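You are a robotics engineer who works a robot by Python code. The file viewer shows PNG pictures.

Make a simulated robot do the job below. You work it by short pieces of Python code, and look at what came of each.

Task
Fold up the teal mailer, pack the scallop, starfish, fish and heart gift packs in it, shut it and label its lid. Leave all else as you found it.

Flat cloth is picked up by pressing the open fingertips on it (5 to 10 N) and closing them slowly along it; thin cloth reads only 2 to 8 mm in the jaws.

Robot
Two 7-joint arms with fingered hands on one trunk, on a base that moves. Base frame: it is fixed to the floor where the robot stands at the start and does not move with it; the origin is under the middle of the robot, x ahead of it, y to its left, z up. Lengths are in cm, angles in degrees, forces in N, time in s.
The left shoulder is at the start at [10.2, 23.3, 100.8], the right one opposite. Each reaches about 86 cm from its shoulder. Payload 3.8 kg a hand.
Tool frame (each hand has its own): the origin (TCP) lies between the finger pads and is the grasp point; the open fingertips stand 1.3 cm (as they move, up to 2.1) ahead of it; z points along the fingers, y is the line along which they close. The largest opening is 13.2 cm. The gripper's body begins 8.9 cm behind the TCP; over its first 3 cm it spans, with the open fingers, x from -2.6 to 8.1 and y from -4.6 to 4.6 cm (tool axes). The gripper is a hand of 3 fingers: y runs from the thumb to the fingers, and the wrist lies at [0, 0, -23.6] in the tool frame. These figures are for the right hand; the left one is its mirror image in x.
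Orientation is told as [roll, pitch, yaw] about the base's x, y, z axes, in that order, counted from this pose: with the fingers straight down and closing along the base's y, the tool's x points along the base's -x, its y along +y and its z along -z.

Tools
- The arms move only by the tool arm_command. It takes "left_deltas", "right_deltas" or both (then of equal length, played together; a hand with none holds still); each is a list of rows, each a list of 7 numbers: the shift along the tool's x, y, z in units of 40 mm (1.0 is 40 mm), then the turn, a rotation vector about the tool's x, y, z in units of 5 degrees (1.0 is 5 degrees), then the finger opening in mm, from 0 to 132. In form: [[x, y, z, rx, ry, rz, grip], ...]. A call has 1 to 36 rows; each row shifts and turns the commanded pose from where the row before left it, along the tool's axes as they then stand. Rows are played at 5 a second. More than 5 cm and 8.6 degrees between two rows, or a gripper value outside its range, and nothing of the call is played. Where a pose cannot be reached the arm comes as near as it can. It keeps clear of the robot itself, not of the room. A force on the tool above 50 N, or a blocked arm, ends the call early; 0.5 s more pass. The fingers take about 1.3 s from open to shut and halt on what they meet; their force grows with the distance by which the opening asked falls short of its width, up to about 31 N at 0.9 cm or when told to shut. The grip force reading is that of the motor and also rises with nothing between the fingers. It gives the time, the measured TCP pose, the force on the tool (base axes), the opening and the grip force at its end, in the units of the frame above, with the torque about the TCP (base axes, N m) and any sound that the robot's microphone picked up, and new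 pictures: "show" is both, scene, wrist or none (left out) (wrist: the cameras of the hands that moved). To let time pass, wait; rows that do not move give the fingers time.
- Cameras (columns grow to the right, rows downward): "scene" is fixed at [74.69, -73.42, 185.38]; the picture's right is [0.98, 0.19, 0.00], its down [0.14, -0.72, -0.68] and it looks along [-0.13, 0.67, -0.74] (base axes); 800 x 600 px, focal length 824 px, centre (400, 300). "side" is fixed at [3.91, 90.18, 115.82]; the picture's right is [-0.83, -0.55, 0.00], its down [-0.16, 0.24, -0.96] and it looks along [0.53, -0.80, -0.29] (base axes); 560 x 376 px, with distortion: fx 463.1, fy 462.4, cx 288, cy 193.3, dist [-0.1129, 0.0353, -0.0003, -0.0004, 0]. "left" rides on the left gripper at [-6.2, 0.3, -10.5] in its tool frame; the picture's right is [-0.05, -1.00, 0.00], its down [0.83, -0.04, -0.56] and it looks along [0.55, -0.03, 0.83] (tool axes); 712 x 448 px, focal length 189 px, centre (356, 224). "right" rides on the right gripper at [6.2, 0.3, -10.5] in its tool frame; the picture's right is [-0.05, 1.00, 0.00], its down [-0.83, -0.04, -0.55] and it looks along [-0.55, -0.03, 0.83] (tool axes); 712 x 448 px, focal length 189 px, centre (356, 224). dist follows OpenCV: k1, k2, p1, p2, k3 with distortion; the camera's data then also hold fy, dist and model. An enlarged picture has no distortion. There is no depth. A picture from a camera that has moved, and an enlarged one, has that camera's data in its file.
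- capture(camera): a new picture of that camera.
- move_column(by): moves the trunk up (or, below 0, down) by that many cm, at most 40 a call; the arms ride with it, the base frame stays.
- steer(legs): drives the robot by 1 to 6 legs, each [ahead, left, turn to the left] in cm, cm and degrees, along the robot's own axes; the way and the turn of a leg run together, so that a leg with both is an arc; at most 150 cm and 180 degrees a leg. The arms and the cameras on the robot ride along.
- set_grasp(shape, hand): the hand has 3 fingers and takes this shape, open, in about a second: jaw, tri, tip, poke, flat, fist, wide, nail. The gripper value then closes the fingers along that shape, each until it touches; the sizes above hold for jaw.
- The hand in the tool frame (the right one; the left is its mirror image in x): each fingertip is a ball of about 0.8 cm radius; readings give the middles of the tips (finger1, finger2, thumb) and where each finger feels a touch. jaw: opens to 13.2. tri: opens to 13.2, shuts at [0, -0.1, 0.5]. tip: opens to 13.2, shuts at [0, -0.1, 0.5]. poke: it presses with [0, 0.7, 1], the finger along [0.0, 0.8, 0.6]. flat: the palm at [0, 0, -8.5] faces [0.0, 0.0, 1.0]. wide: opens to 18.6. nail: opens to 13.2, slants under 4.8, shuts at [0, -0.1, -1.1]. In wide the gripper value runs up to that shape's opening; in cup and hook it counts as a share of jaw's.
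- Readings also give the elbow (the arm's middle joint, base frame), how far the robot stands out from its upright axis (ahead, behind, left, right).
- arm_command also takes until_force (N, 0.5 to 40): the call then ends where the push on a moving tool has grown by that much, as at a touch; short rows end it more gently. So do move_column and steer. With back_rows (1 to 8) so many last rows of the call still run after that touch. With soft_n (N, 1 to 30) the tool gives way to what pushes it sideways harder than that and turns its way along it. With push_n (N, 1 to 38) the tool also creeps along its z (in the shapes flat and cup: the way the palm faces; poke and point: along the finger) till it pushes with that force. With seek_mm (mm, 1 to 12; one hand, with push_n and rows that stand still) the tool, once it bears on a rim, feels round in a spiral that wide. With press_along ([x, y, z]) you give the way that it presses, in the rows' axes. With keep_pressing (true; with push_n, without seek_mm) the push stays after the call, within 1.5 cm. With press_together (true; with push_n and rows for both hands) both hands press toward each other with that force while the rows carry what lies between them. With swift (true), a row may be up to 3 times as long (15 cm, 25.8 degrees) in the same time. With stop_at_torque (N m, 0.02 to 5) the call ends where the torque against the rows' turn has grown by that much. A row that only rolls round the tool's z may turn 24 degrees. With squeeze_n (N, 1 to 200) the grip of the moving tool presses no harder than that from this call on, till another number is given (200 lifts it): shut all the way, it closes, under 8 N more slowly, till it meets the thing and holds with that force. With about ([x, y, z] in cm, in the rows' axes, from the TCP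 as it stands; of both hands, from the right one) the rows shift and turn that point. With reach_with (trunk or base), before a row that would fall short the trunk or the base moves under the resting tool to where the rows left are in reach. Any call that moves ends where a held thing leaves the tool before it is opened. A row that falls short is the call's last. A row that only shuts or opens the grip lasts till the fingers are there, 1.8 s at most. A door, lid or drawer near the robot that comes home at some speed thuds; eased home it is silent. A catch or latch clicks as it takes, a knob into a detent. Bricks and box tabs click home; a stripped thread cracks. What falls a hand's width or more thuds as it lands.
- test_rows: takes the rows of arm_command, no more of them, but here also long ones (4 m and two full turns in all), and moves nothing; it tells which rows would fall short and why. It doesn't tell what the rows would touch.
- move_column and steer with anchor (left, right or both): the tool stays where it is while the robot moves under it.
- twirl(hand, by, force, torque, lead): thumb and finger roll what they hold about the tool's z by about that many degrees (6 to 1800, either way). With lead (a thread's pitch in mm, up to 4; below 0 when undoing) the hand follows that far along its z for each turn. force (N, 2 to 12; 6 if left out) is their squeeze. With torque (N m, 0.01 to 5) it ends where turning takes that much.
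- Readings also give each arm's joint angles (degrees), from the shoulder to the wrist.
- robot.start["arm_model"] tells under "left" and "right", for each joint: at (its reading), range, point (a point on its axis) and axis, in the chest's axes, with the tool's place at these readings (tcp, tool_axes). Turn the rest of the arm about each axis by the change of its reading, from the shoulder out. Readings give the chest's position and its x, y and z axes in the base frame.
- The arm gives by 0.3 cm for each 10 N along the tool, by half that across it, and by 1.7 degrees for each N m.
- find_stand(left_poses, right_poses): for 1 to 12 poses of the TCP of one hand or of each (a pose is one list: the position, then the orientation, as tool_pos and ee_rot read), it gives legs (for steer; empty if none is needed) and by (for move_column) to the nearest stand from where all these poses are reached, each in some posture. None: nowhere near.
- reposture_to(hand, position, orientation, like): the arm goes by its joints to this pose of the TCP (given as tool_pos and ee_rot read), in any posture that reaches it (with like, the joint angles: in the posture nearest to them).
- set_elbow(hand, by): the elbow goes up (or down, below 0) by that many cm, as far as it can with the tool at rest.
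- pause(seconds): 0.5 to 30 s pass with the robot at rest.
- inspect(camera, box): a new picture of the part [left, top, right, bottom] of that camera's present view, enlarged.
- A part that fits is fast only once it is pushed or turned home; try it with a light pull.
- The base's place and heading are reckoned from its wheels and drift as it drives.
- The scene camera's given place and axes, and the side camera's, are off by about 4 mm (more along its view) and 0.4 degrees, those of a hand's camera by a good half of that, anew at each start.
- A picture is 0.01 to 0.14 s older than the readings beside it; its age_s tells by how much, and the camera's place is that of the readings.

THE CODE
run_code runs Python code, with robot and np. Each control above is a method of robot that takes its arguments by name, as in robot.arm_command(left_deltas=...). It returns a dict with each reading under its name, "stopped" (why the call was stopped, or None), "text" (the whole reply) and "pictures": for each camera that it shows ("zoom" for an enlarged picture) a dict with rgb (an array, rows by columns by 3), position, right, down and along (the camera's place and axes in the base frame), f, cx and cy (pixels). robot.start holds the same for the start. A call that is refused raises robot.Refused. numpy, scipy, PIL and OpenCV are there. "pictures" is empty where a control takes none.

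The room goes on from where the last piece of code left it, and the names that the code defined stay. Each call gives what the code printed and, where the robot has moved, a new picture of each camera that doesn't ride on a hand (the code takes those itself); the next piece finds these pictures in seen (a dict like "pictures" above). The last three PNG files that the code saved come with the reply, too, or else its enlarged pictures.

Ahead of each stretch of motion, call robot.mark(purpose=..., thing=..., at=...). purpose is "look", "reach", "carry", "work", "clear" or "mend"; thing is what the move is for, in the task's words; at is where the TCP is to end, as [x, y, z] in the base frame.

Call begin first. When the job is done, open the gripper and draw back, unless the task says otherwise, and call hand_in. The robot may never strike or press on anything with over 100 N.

Request:
begin()

```text
The code runs in /workdir/runs/start0.
time: 0.0
left_tool_pos: [43.13, 8.53, 98.26]
left_ee_rot: [0.0, 0.0, 0.0]
left_ft_force: [0.4, -0.2, 0.1]
left_wrist_torque: [0.0, 0.02, -0.01]
left_opening: 13.18
left_finger_force: 0.1
left_shape: jaw
left_fingertips: [[-1.18, 7.36, 0.53], [1.19, 7.34, 0.53], [0.03, -7.51, 0.38]]
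left_joint angles: [126.3, 54.2, -49.2, 106.9, -69.2, 115.2, -1.7]
left_elbow: [39.28, 35.03, 108.15]
right_tool_pos: [38.23, -21.65, 101.92]
right_ee_rot: [-0.1, -0.1, 0.0]
right_ft_force: [0.2, -0.5, -0.1]
right_wrist_torque: [0.02, -0.02, 0.01]
right_opening: 13.19
right_finger_force: 0.1
right_shape: jaw
right_fingertips: [[1.21, 7.4, 0.47], [-1.16, 7.41, 0.43], [0.0, -7.44, 0.39]]
right_joint angles: [129.7, 81.7, -49.0, 117.5, 125.2, -115.2, -12.9]
right_elbow: [29.89, -46.58, 111.4]
trunk travel left (down, up): [-30.0, 18.2]
robot x, y, heading: [0.38, 0.07, 0.1]
stands out: [51.8, 28.9, 41.9, 53.8]
chest position: [5.49, -0.08, 100.15]
chest axes: [[0.8433, 0.0, -0.5375], [0.0, 1.0, 0.0], [0.5375, 0.0, 0.8433]]
at 0 s; pictures: scene, side
```

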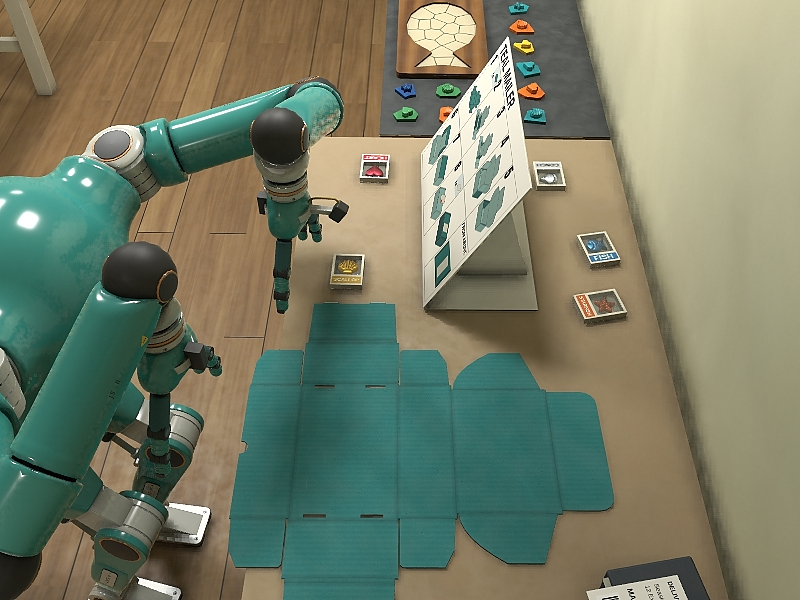

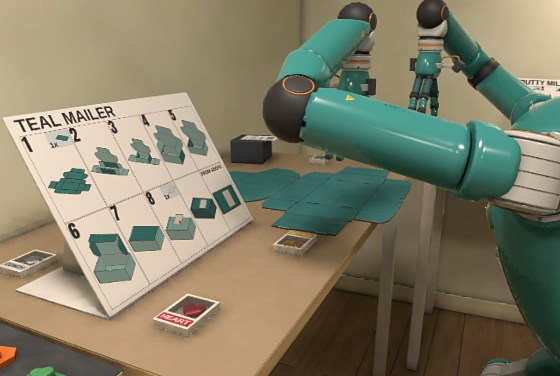

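```python
import numpy as np, json
from PIL import Image
print({k:(v if k not in('pictures','text') else '...') for k,v in robot.start.items()})
r=robot.inspect(camera='side', box=[0,90,270,330])
print(r.keys())
Image.fromarray(r['pictures']['zoom']['rgb']).save('a.png')
r=robot.capture(camera='left'); Image.fromarray(r['pictures']['left']['rgb']).save('l.png')
r=robot.capture(camera='right'); Image.fromarray(r['pictures']['right']['rgb']).save('r.png')
```

```text
{'stopped': None, 'text': '...', 'time': 0.0, 'left_tool_pos': [43.13, 8.53, 98.26], 'left_ee_rot': [0.0, 0.0, 0.0], 'left_ft_force': [0.4, -0.2, 0.1], 'left_wrist_torque': [0.0, 0.02, -0.01], 'left_opening': 13.18, 'left_finger_force': 0.1, 'left_shape': 'jaw', 'left_fingertips': [[-1.18, 7.36, 0.53], [1.19, 7.34, 0.53], [0.03, -7.51, 0.38]], 'left_joint angles': [126.3, 54.2, -49.2, 106.9, -69.2, 115.2, -1.7], 'left_elbow': [39.28, 35.03, 108.15], 'right_tool_pos': [38.23, -21.65, 101.92], 'right_ee_rot': [-0.1, -0.1, 0.0], 'right_ft_force': [0.2, -0.5, -0.1], 'right_wrist_torque': [0.02, -0.02, 0.01], 'right_opening': 13.19, 'right_finger_force': 0.1, 'right_shape': 'jaw', 'right_fingertips': [[1.21, 7.4, 0.47], [-1.16, 7.41, 0.43], [0.0, -7.44, 0.39]], 'right_joint angles': [129.7, 81.7, -49.0, 117.5, 125.2, -115.2, -12.9], 'right_elbow': [29.89, -46.58, 111.4], 'trunk travel left (down, up)': [-30.0, 18.2], 'robot x, y, heading': [0.38, 0.07, 0.1], 'stands out': [51.8, 28.9, 41.9, 53.8], 'chest position': [5.49, -0.08, 100.15], 'chest axes': [[0.8433, 0.0, -0.5375], [0.0, 1.0, 0.0], [0.5375, 0.0, 0.8433]], 'pictures': '...', 'arm_model': {'left': {'at': [126.26, 54.15, -49.23, 106.93, -69.16, 115.16, -1.71], 'range': [[-66.0, 170.0], [-23.0, 147.0], [-147.0, 147.0], [2.0, 144.0], [-164.0, 164.0], [-115.0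, 115.0], [-172.0, 172.0]], 'point': [[2.0, 17.39, 0.0], [3.64, 23.33, 3.1], [9.88, 27.54, 9.19], [24.36, 34.95, 25.1], [24.21, 26.86, 30.94], [20.05, 8.55, 38.49], [23.0, 8.55, 33.85]], 'axis': [[0.0, -0.9553, -0.2955], [-0.5914, -0.2383, 0.7704], [-0.6443, -0.4348, -0.6291], [0.7645, -0.3866, -0.5158], [0.2057, 0.9047, -0.3731], [0.8429, 0.0299, 0.5372], [-0.5374, 0.0001, 0.8433]], 'slides': [False, False, False, False, False, False, False], 'tcp': [32.75, 8.55, 18.56], 'tool_axes': [[-0.8433, -0.0001, -0.5374], [0.0, 1.0, -0.0001], [0.5374, -0.0001, -0.8433]]}, 'right': {'at': [129.7, 81.67, -49.04, 117.52, 125.19, -115.17, -12.89], 'range': [[-66.0, 170.0], [-23.0, 147.0], [-147.0, 147.0], [2.0, 144.0], [-164.0, 164.0], [-115.0, 115.0], [-172.0, 172.0]], 'point': [[2.0, -17.39, 0.0], [3.57, -23.3, 3.19], [6.78, -30.86, 8.32], [14.57, -46.74, 22.64], [15.02, -39.58, 29.56], [13.81, -21.71, 39.0], [16.78, -21.72, 34.37]], 'axis': [[0.0, -0.9553, 0.2955], [0.6387, -0.2274, -0.7351], [0.3315, -0.7808, 0.5296], [-0.9375, -0.2097, 0.2776], [-0.0594, 0.8827, 0.4662], [0.8204, -0.2229, 0.5265], [0.54, -0.0009, -0.8417]], 'slides': [False, False, False, False, False, False, False], 'tcp': [26.58, -21.73, 19.1], 'tool_axes': [[-0.8417, -0.0003, -0.54], [0.0002, 1.0, -0.0009], [0.54, -0.0009, -0.8417]]}}}
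dict_keys(['stopped', 'text', '1.49 times; it has an f, cx and cy of its own', 'pictures'])
at 0 s; pictures: a.png, l.png, r.png
```

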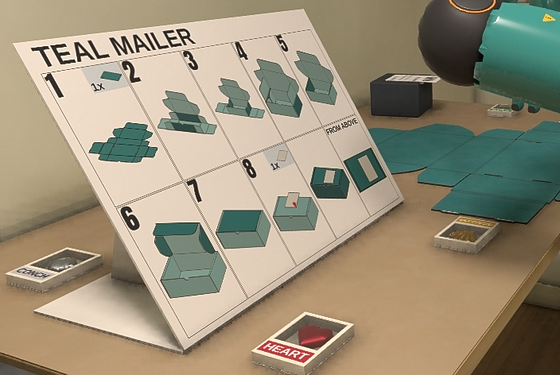

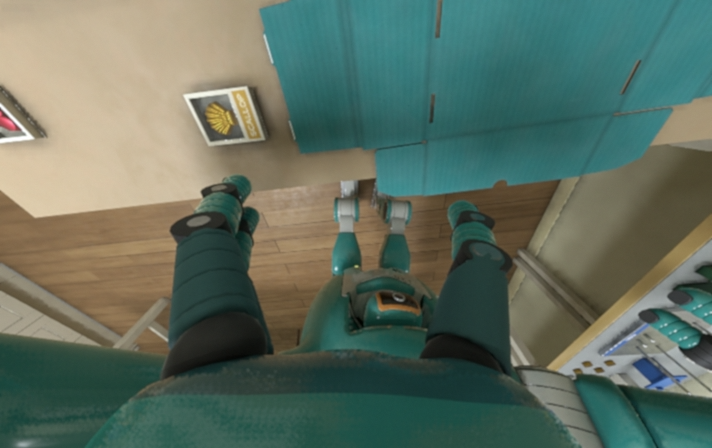

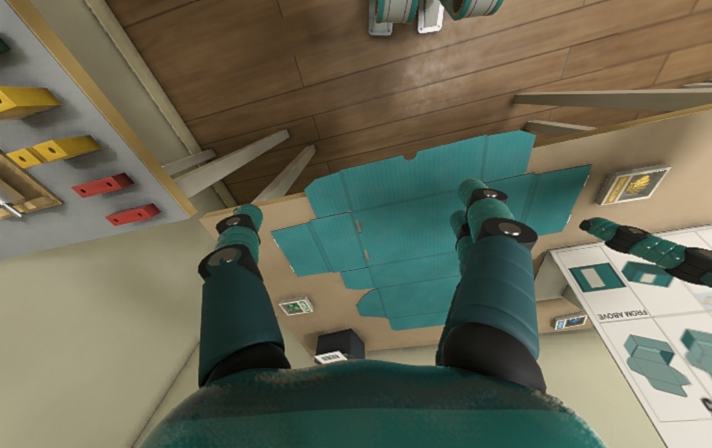

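```python
def zoom(cam,box,name,scale=None):
    r=robot.inspect(camera=cam, box=box)
    p=r['pictures']['zoom']
    im=Image.fromarray(p['rgb'])
    if scale: im=im.resize((int(im.width*scale),int(im.height*scale)),Image.LANCZOS)
    im.save(name)
    return p
p=zoom('side',[15,120,135,205],'a.png',2); print(p['rgb'].shape)
p=zoom('side',[115,110,220,180],'b.png',2)
p=zoom('side',[60,200,180,290],'c.png',2)
```

```text
(375, 560, 3)
at 0 s; pictures: a.png, b.png, c.png
```

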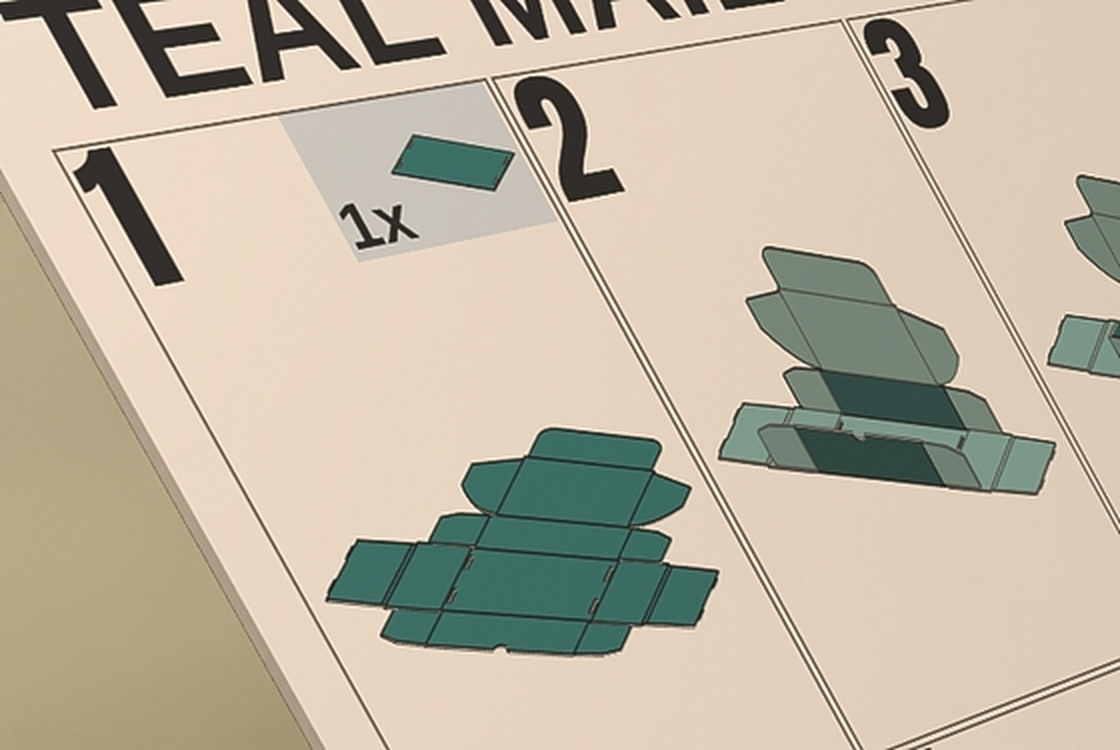

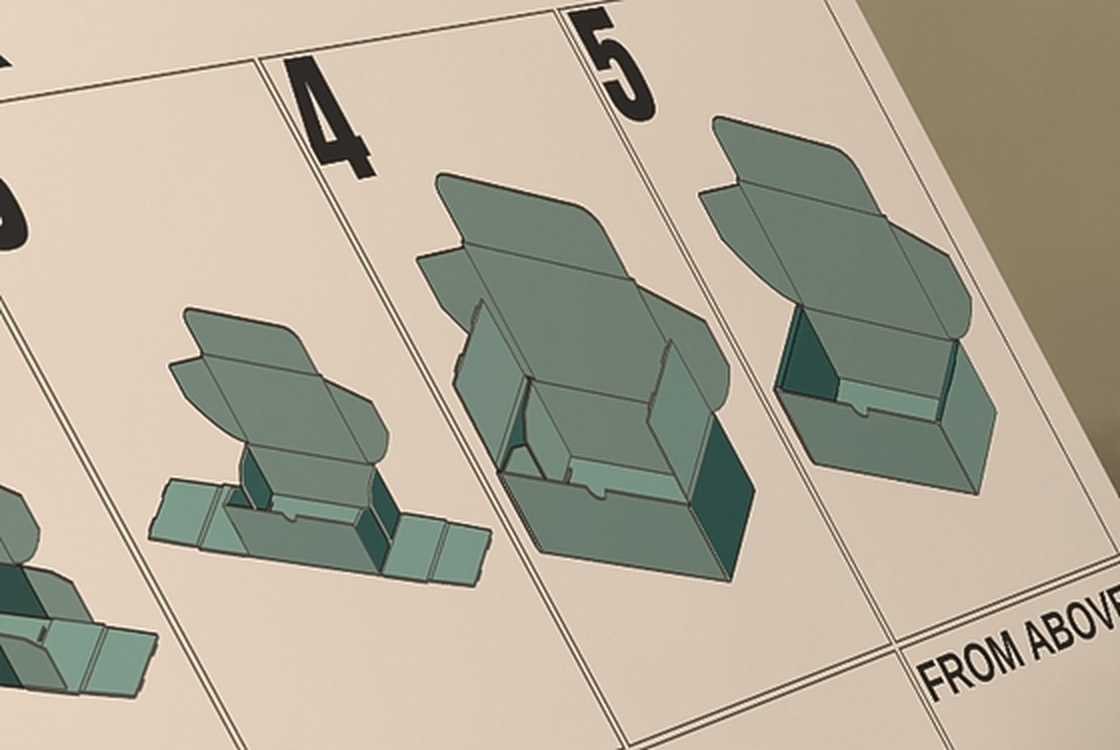

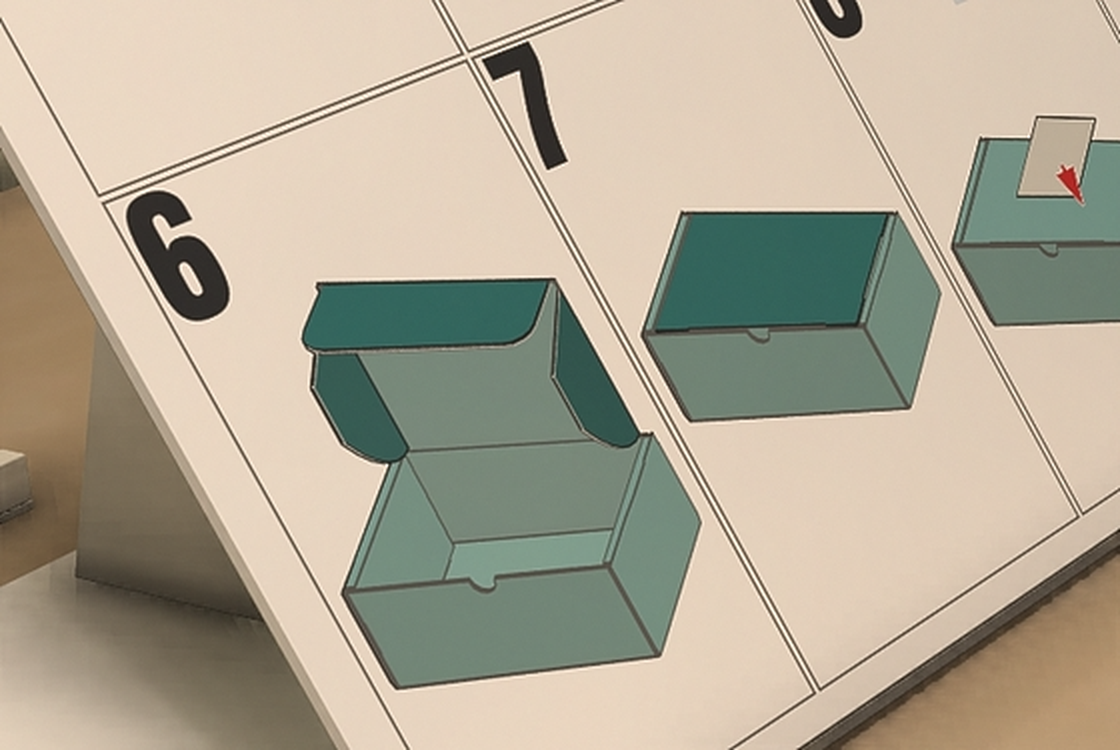

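```python
p=zoom('side',[150,165,255,245],'a.png',2)
p=zoom('scene',[560,500,740,600],'b.png',1)
p=zoom('side',[215,115,345,185],'c.png',2)
```

```text
at 0 s; pictures: a.png, b.png, c.png
```

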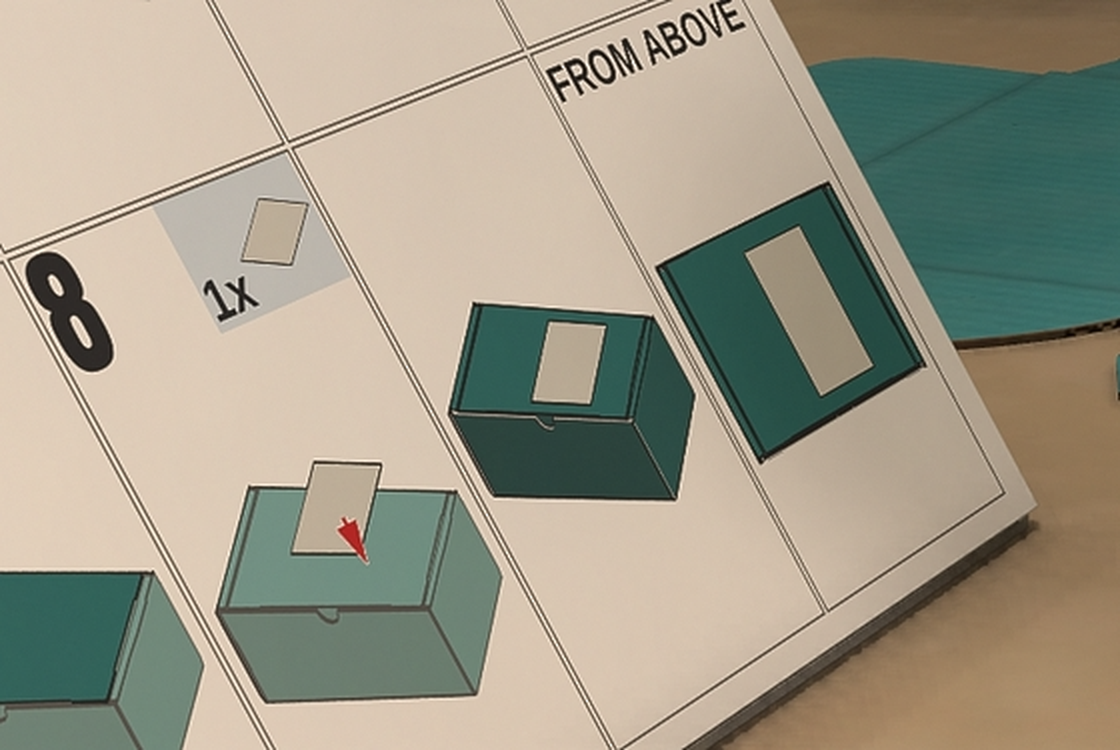

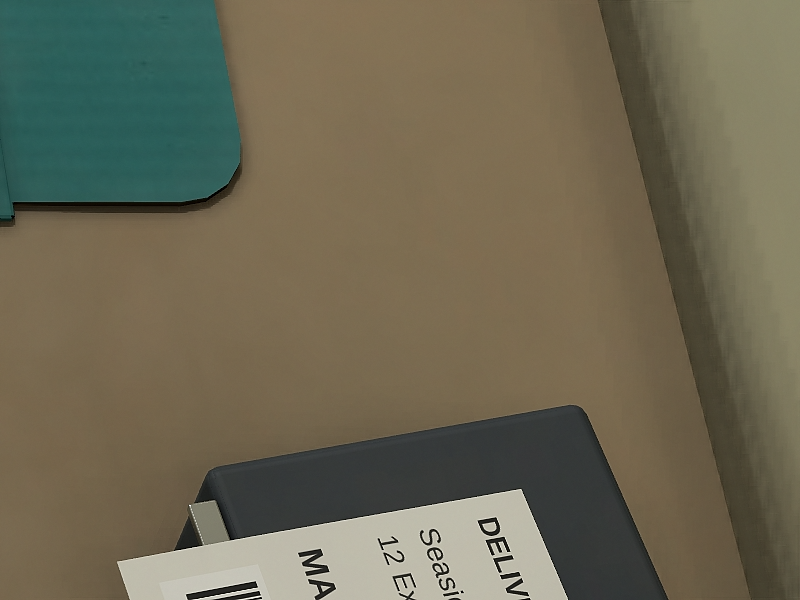

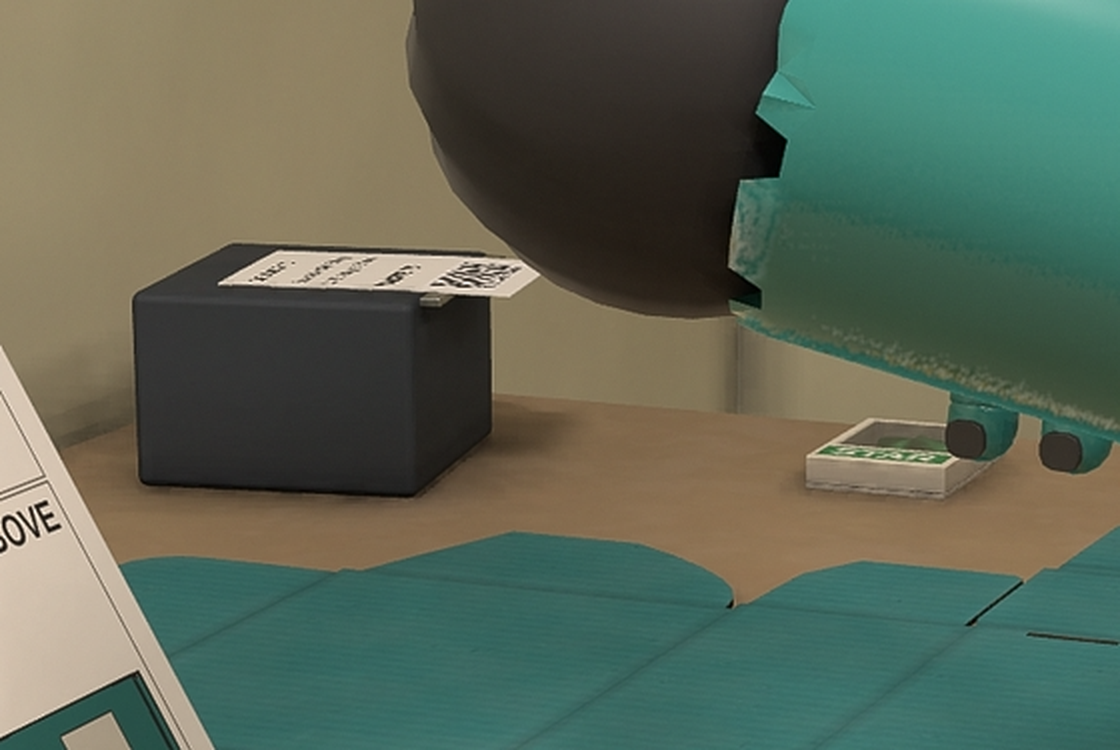

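```python
Z={}
Z['a']=zoom('scene',[220,290,460,470],'a.png',1.5)
Z['b']=zoom('scene',[220,440,460,600],'b.png',1.5)
Z['c']=zoom('scene',[390,330,650,590],'c.png',1.5)
for k in Z: print({a:b for a,b in Z[k].items() if a!='rgb'}, Z[k]['rgb'].shape)
```

```text
{'position': array([ 74.69, -73.42, 185.38]), 'right': array([0.9818, 0.1898, 0.    ]), 'down': array([ 0.1396, -0.7222, -0.6775]), 'along': array([-0.1286,  0.6651, -0.7356]), 'f': 2747.5, 'cx': 600.0, 'cy': 33.3, 'age_s': 0.031} (600, 800, 3)
{'position': array([ 74.69, -73.42, 185.38]), 'right': array([0.9818, 0.1898, 0.    ]), 'down': array([ 0.1396, -0.7222, -0.6775]), 'along': array([-0.1286,  0.6651, -0.7356]), 'f': 2747.5, 'cx': 600.0, 'cy': -400.0, 'age_s': 0.031} (600, 800, 3)
{'position': array([ 74.69, -73.42, 185.38]), 'right': array([0.9818, 0.1898, 0.    ]), 'down': array([ 0.1396, -0.7222, -0.6775]), 'along': array([-0.1286,  0.6651, -0.7356]), 'f': 1902.1, 'cx': 123.1, 'cy': -69.2, 'age_s': 0.031} (600, 800, 3)
at 0 s; pictures: a.png, b.png, c.png
```

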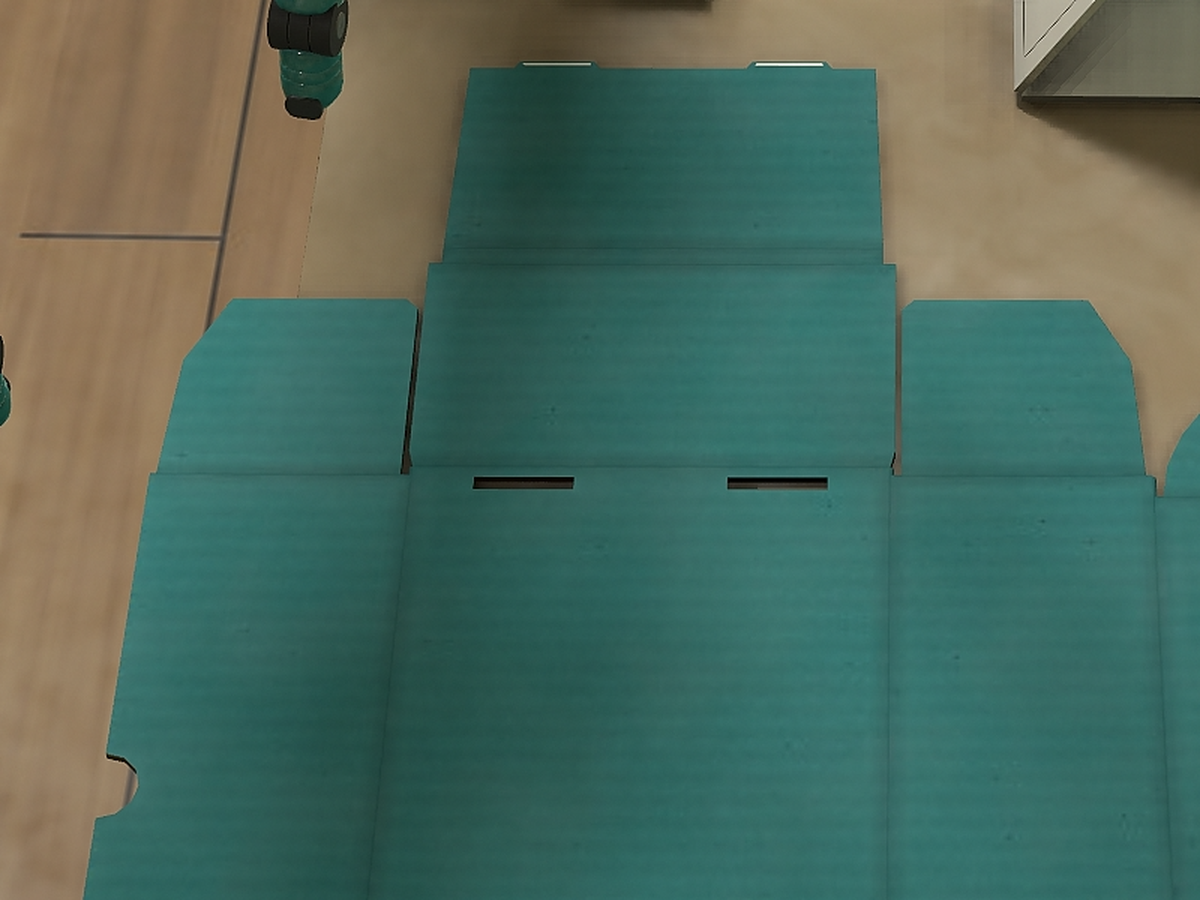

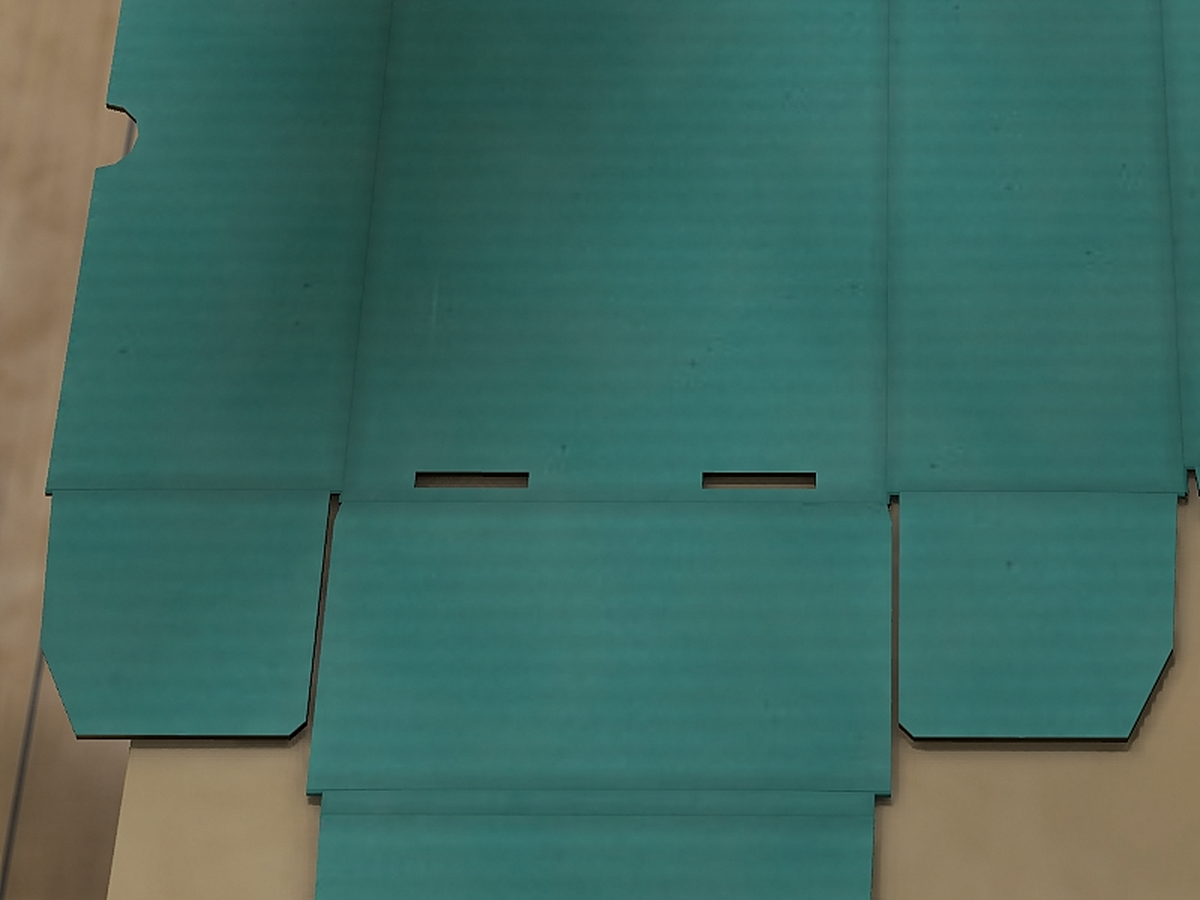

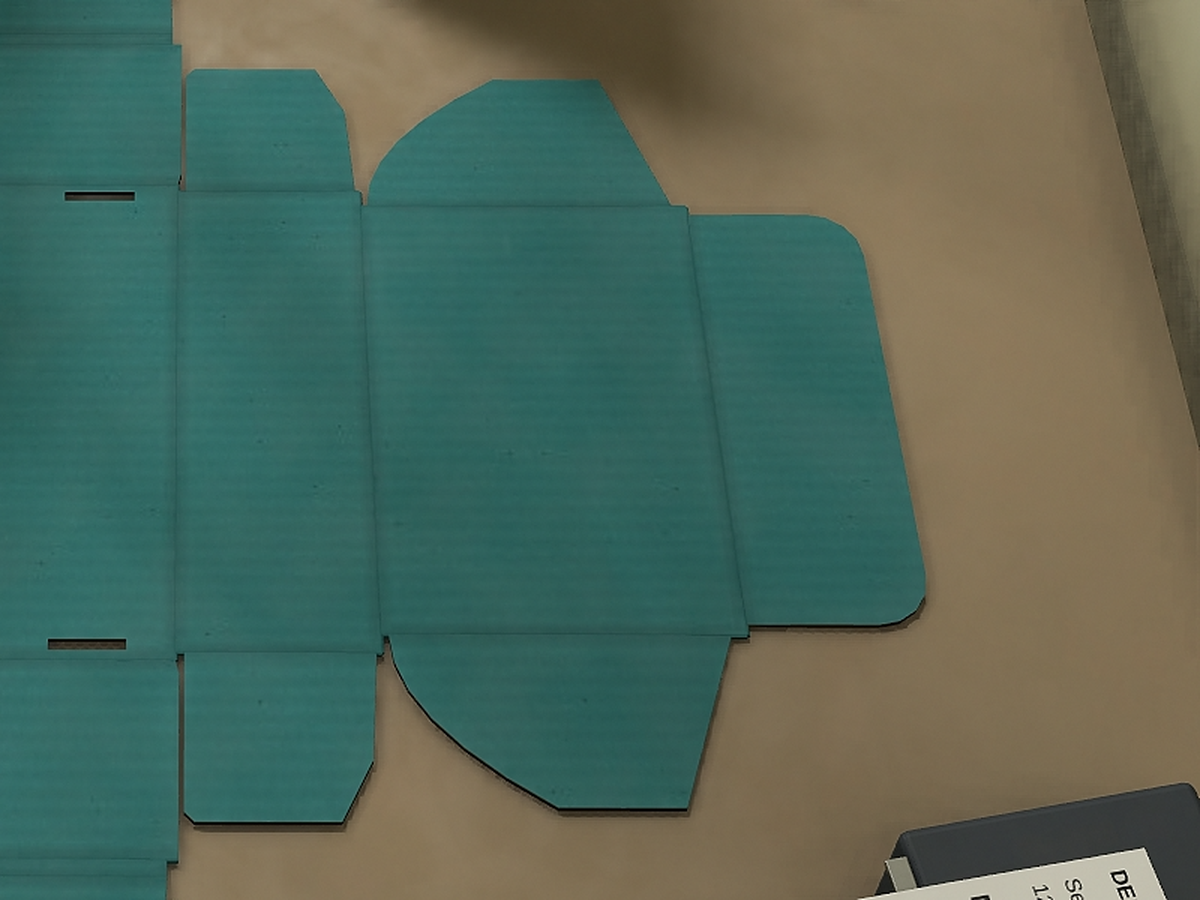

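```python
def ray(p,u,v):
    d=np.array(p['along'])+np.array(p['right'])*(u-p['cx'])/p['f']+np.array(p['down'])*(v-p['cy'])/p.get('fy',p['f'])
    return np.array(p['position'],float), d/np.linalg.norm(d)
def hit(p,u,v,z):
    o,d=ray(p,u,v); return o+d*(z-o[2])/d[2]
def tri(*rs):
    A=np.zeros((3,3));b=np.zeros(3)
    for o,d in rs:
        M=np.eye(3)-np.outer(d,d);A+=M;b+=M@o
    x=np.linalg.solve(A,b)
    return x,[round(float(np.linalg.norm(np.cross(x-o,d))),2) for o,d in rs]
def proj(p,X):
    X=np.array(X,float)-np.array(p['position'])
    z=X@np.array(p['along'])
    return np.stack([p['cx']+p['f']*(X@np.array(p['right']))/z, p['cy']+p.get('fy',p['f'])*(X@np.array(p['down']))/z],-1)
Z['s']=zoom('side',[255,160,420,260],'a.png',2)
Z['l']=zoom('left',[240,0,500,200],'b.png',1.5)
Z['r']=zoom('right',[250,110,470,340],'c.png',1.5)
for k in 'slr': print({a:b for a,b in Z[k].items() if a!='rgb'}, Z[k]['rgb'].shape)
```

```text
{'position': array([  3.91,  90.18, 115.82]), 'right': array([-0.8338, -0.5521,  0.    ]), 'down': array([-0.1588,  0.2397, -0.9578]), 'along': array([ 0.5288, -0.7986, -0.2875]), 'f': 1555.8, 'cx': 111.1, 'cy': 130.5, 'age_s': 0.044} (375, 560, 3)
{'position': array([ 49.35,   8.89, 108.72]), 'right': array([ 0.0522, -0.9986,  0.001 ]), 'down': array([-0.8298, -0.0428,  0.5564]), 'along': array([-0.5556, -0.0299, -0.8309]), 'f': 424.3, 'cx': 324.6, 'cy': 501.8, 'age_s': 0.031} (448, 712, 3)
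{'position': array([ 31.88, -21.45, 112.44]), 'right': array([ 5.260e-02,  9.987e-01, -5.000e-04]), 'down': array([ 0.829 , -0.0434,  0.5575]), 'along': array([ 0.5566, -0.0298, -0.8302]), 'f': 369.0, 'cx': 348.2, 'cy': 222.1, 'age_s': 0.027} (448, 712, 3)
at 0 s; pictures: a.png, b.png, c.png
```

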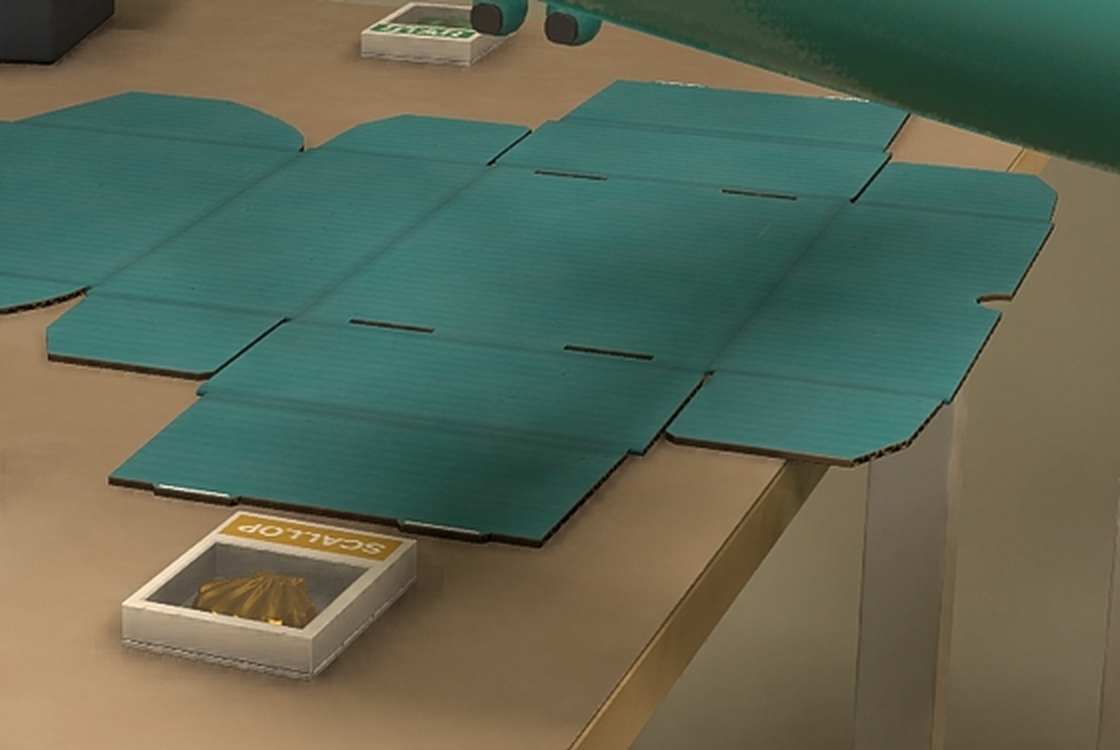

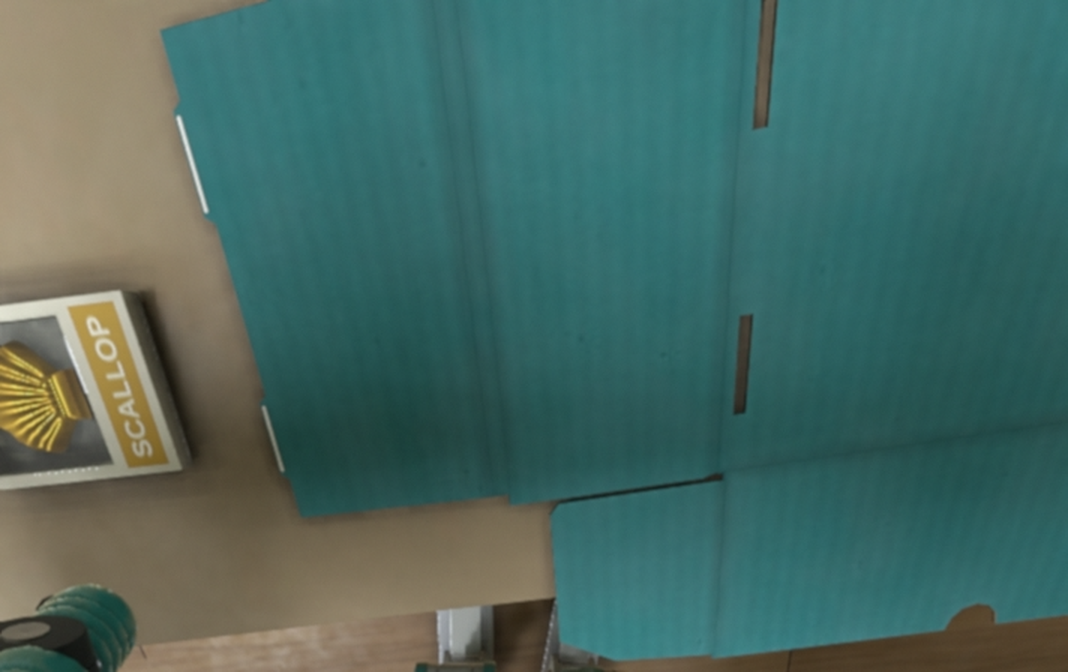

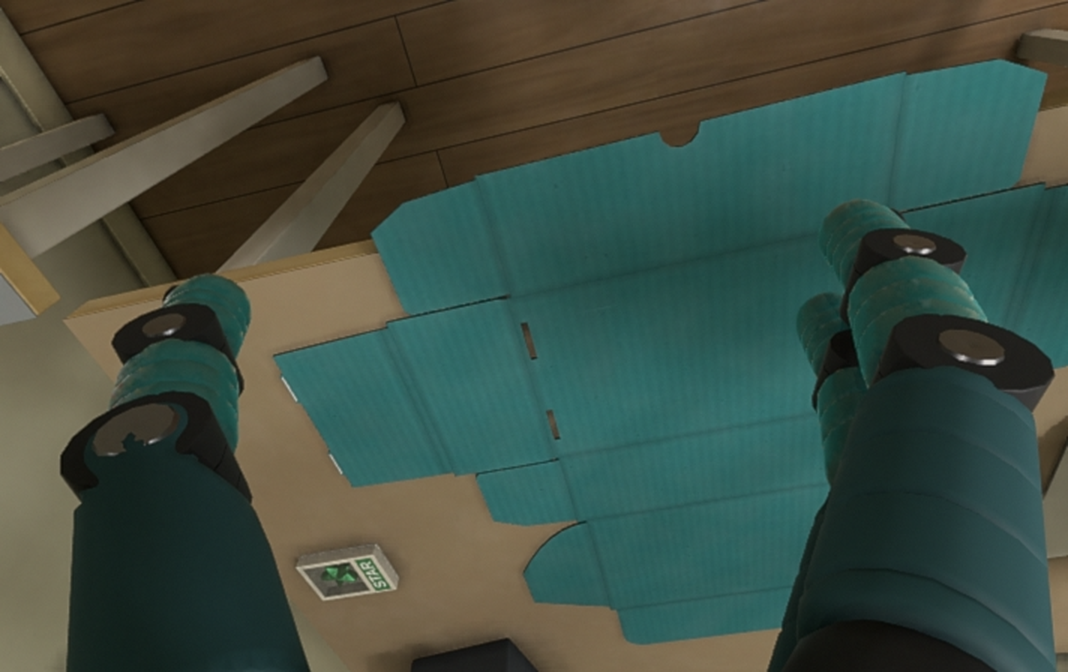

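```python
np.set_printoptions(precision=2,suppress=True,linewidth=150)
R=lambda k,u,v,s: ray(Z[k],u/s,v/s)
print('slot LF', tri(R('a',524,483,1.5),R('s',609,352,2),R('l',743,364,1.5)))
print('slot LB', tri(R('a',778,483,1.5),R('s',392,326,2)))
print('slot RF', tri(R('b',472,480,1.5),R('s',759,194,2),R('r',529,340,1.5)))
print('slot RB', tri(R('b',759,480,1.5),R('s',570,175,2),R('r',553,424,1.5)))
print('L inner F', tri(R('a',470,69,1.5),R('s',541,541,2),R('l',303,516,1.5)))
print('L inner B', tri(R('a',876,70,1.5),R('s',109,479,2),R('l',162,31,1.5)))
print('R inner F', tri(R('s',910,113,2),R('r',274,355,1.5)))
print('R inner B', tri(R('s',618,80,2),R('r',353,487,1.5)))
print('front wall L top', tri(R('a',150,474,1.5),R('s',950,401,2),R('l',714,658,1.5),R('r',906,72,1.5)))
print('front wall R top', tri(R('b',47,492,1.5),R('s',1053,223,2),R('r',476,176,1.5)))
```

```text
slot LF (array([48.57, -0.42, 82.43]), [0.14, 0.35, 0.24])
slot LB (array([56.24,  0.87, 82.48]), [0.25, 0.25])
slot RF (array([ 52.62, -22.1 ,  82.44]), [0.23, 0.19, 0.05])
slot RB (array([ 60.32, -20.64,  82.39]), [0.25, 0.15, 0.12])
L inner F (array([42.52, 15.83, 82.46]), [0.17, 0.31, 0.19])
L inner B (array([55.84, 18.41, 82.42]), [0.29, 0.25, 0.04])
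R inner F (array([ 52.93, -39.37,  82.23]), [0.09, 0.09])
R inner B (array([ 66.09, -36.87,  82.47]), [0.01, 0.01])
front wall L top (array([37.23, -2.38, 82.28]), [0.15, 0.36, 0.27, 0.3])
front wall R top (array([ 41.4 , -24.56,  82.45]), [0.13, 0.22, 0.1])
at 0 s; pictures: none, as the robot has not moved
```

```python
H=lambda k,u,v,s,z=82.4: hit(Z[k],u/s,v/s,z)
c=[H('a',409,467,1.5),H('a',891,467,1.5),H('b',342,502,1.5),H('b',888,502,1.5)]
print(np.array(c))
O=np.mean(c,0); 
ev=(c[0]+c[1]-c[2]-c[3]); ev/=np.linalg.norm(ev); eu=np.array([ev[1],-ev[0],0])
print(O,np.degrees(np.arctan2(eu[1],eu[0])))
def toB(X): X=np.array(X)-O; return np.array([X@eu,X@ev,X[2]+O[2]])
pts={'a':[(409,467),(891,467),(474,477),(574,489),(728,477),(828,490),(429,264),(896,264),(444,249),(883,249),(470,69),(876,70),(516,67),(523,62),(592,62),(599,67),(750,67),(826,62),(150,474),(158,473),(184,358),(232,299),(408,299),(418,310),(402,473),(902,475),(903,310),(914,300),(1088,301),(1131,361),(1145,476),(1155,476),(107,755),(138,785),(96,818),(299,297),(322,130)],
'b':[(47,492),(42,651),(77,737),(291,736),(307,793),(891,794),(322,815),(873,815),(1186,492),(131,742),(108,895)],
'c':[(362,192),(365,206),(370,185),(390,152),(430,117),(493,80),(598,80),(670,206),(688,206),(690,215),(815,215),(862,250),(926,590),(890,624),(749,625),(749,636),(731,636),(688,808),(558,807),(390,636),(383,653),(1087,0),(1199,450)]}
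for k in pts:
    for p in pts[k]: print(k,p,toB(H(k,*p,1.5)))
```

```text
[[ 45.05  -0.5   82.4 ]
 [ 59.76   2.34  82.4 ]
 [ 49.51 -23.29  82.4 ]
 [ 64.12 -20.46  82.4 ]]
[ 54.61 -10.48  82.4 ] 10.942044250901889
a (409, 467) [-7.49 11.61 82.4 ]
a (891, 467) [ 7.49 11.61 82.4 ]
a (474, 477) [-5.44 11.22 82.4 ]
a (574, 489) [-2.32 10.76 82.4 ]
a (728, 477) [ 2.43 11.22 82.4 ]
a (828, 490) [ 5.54 10.72 82.4 ]
a (429, 264) [-7.5  19.79 82.4 ]
a (896, 264) [ 7.64 19.79 82.4 ]
a (444, 249) [-7.06 20.43 82.4 ]
a (883, 249) [ 7.22 20.43 82.4 ]
a (470, 69) [-6.78 28.35 82.4 ]
a (876, 70) [ 6.96 28.3  82.4 ]
a (516, 67) [-5.23 28.44 82.4 ]
a (523, 62) [-5.   28.67 82.4 ]
a (592, 62) [-2.67 28.67 82.4 ]
a (599, 67) [-2.42 28.44 82.4 ]
a (750, 67) [ 2.69 28.44 82.4 ]
a (826, 62) [ 5.26 28.67 82.4 ]
a (150, 474) [-15.5   11.34  82.4 ]
a (158, 473) [-15.26  11.38  82.4 ]
a (184, 358) [-14.99  15.92  82.4 ]
a (232, 299) [-13.73  18.33  82.4 ]
a (408, 299) [-8.06 18.33 82.4 ]
a (418, 310) [-7.71 17.88 82.4 ]
a (402, 473) [-7.69 11.38 82.4 ]
a (902, 475) [ 7.83 11.3  82.4 ]
a (903, 310) [ 7.86 17.88 82.4 ]
a (914, 300) [ 8.22 18.29 82.4 ]
a (1088, 301) [13.81 18.25 82.4 ]
a (1131, 361) [15.1  15.79 82.4 ]
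a (1145, 476) [15.37 11.26 82.4 ]
a (1155, 476) [15.68 11.26 82.4 ]
a (107, 755) [-15.5   1.1  82.4]
a (138, 785) [-14.46   0.07  82.4 ]
a (96, 818) [-15.54  -1.05  82.4 ]
a (299, 297) [-11.58  18.41  82.4 ]
a (322, 130) [-11.52  25.59  82.4 ]
b (47, 492) [-15.52 -11.31  82.4 ]
b (42, 651) [-15.01 -15.92  82.4 ]
b (77, 737) [-13.76 -18.31  82.4 ]
b (291, 736) [ -8.16 -18.29  82.4 ]
b (307, 793) [ -7.59 -19.83  82.4 ]
b (891, 794) [  7.53 -19.86  82.4 ]
b (322, 815) [ -7.15 -20.42  82.4 ]
b (873, 815) [  7.07 -20.42  82.4 ]
b (1186, 492) [ 15.58 -11.31  82.4 ]
b (131, 742) [-12.33 -18.45  82.4 ]
b (108, 895) [-12.4  -22.52  82.4 ]
c (362, 192) [15.71 11.21 82.4 ]
c (365, 206) [15.81 10.44 82.4 ]
c (370, 185) [16.09 11.6  82.4 ]
c (390, 152) [17.08 13.46 82.4 ]
c (430, 117) [19.01 15.48 82.4 ]
c (493, 80) [22.05 17.65 82.4 ]
c (598, 80) [26.91 17.65 82.4 ]
c (670, 206) [29.42 10.44 82.4 ]
c (688, 206) [30.22 10.44 82.4 ]
c (690, 215) [30.25  9.94 82.4 ]
c (815, 215) [35.81  9.94 82.4 ]
c (862, 250) [37.6   8.04 82.4 ]
c (926, 590) [37.49 -8.59 82.4 ]
c (890, 624) [ 35.79 -10.09  82.4 ]
c (749, 625) [ 30.18 -10.13  82.4 ]
c (749, 636) [ 30.12 -10.61  82.4 ]
c (731, 636) [ 29.41 -10.61  82.4 ]
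c (688, 808) [ 26.85 -17.77  82.4 ]
c (558, 807) [ 21.92 -17.73  82.4 ]
c (390, 636) [ 15.9  -10.61  82.4 ]
c (383, 653) [ 15.59 -11.35  82.4 ]
c (1087, 0) [50.61 22.53 82.4 ]
c (1199, 450) [49.99 -2.11 82.4 ]
at 0 s; pictures: none, as the robot has not moved
```

```python
Z['s2']=zoom('side',[260,210,350,262],'a.png',2)
Z['s3']=zoom('side',[400,65,460,125],'b.png',2)
Z['f']=zoom('scene',[240,200,370,320],'c.png',1.5)
```

```text
at 0 s; pictures: a.png, b.png, c.png
```

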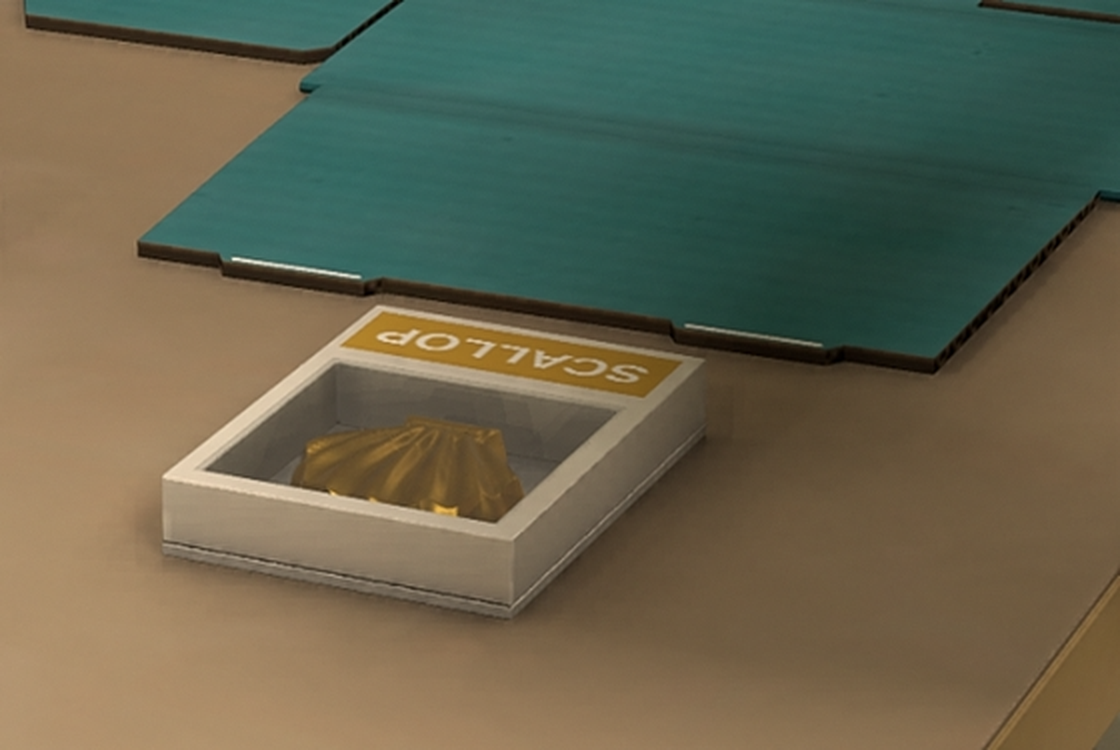

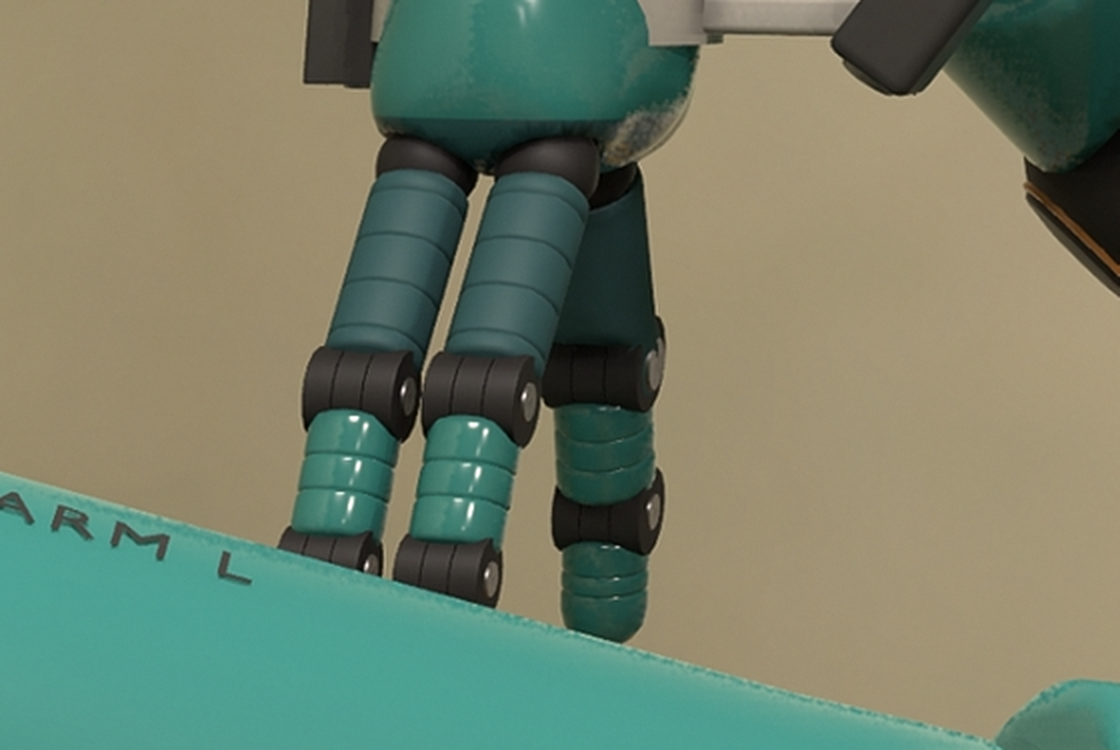

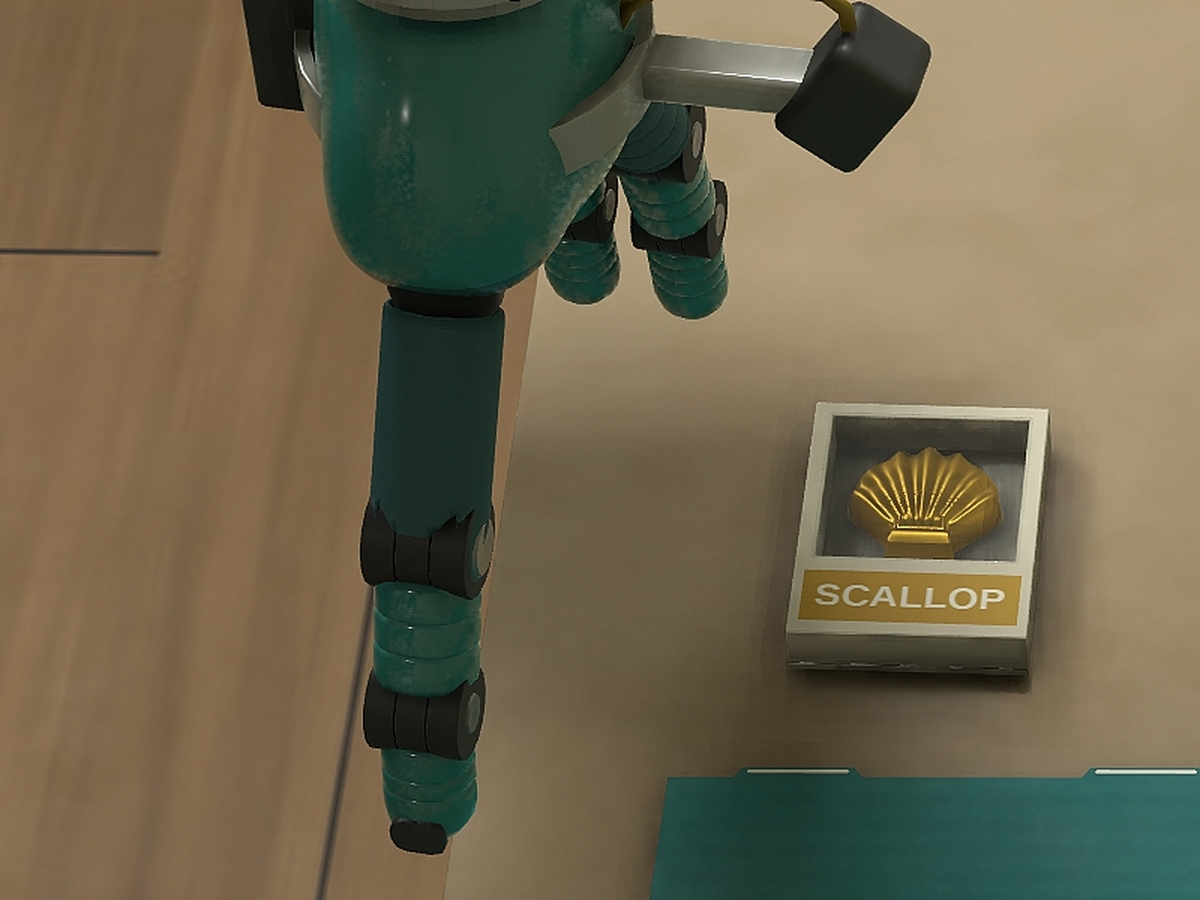

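```python
zoom('right',[570,195,660,265],'a.png',1.2)
zoom('side',[305,130,365,170],'b.png',2)
Z['p']=zoom('scene',[500,140,740,340],'c.png',1.5)
```

```text
at 0 s; pictures: a.png, b.png, c.png
```

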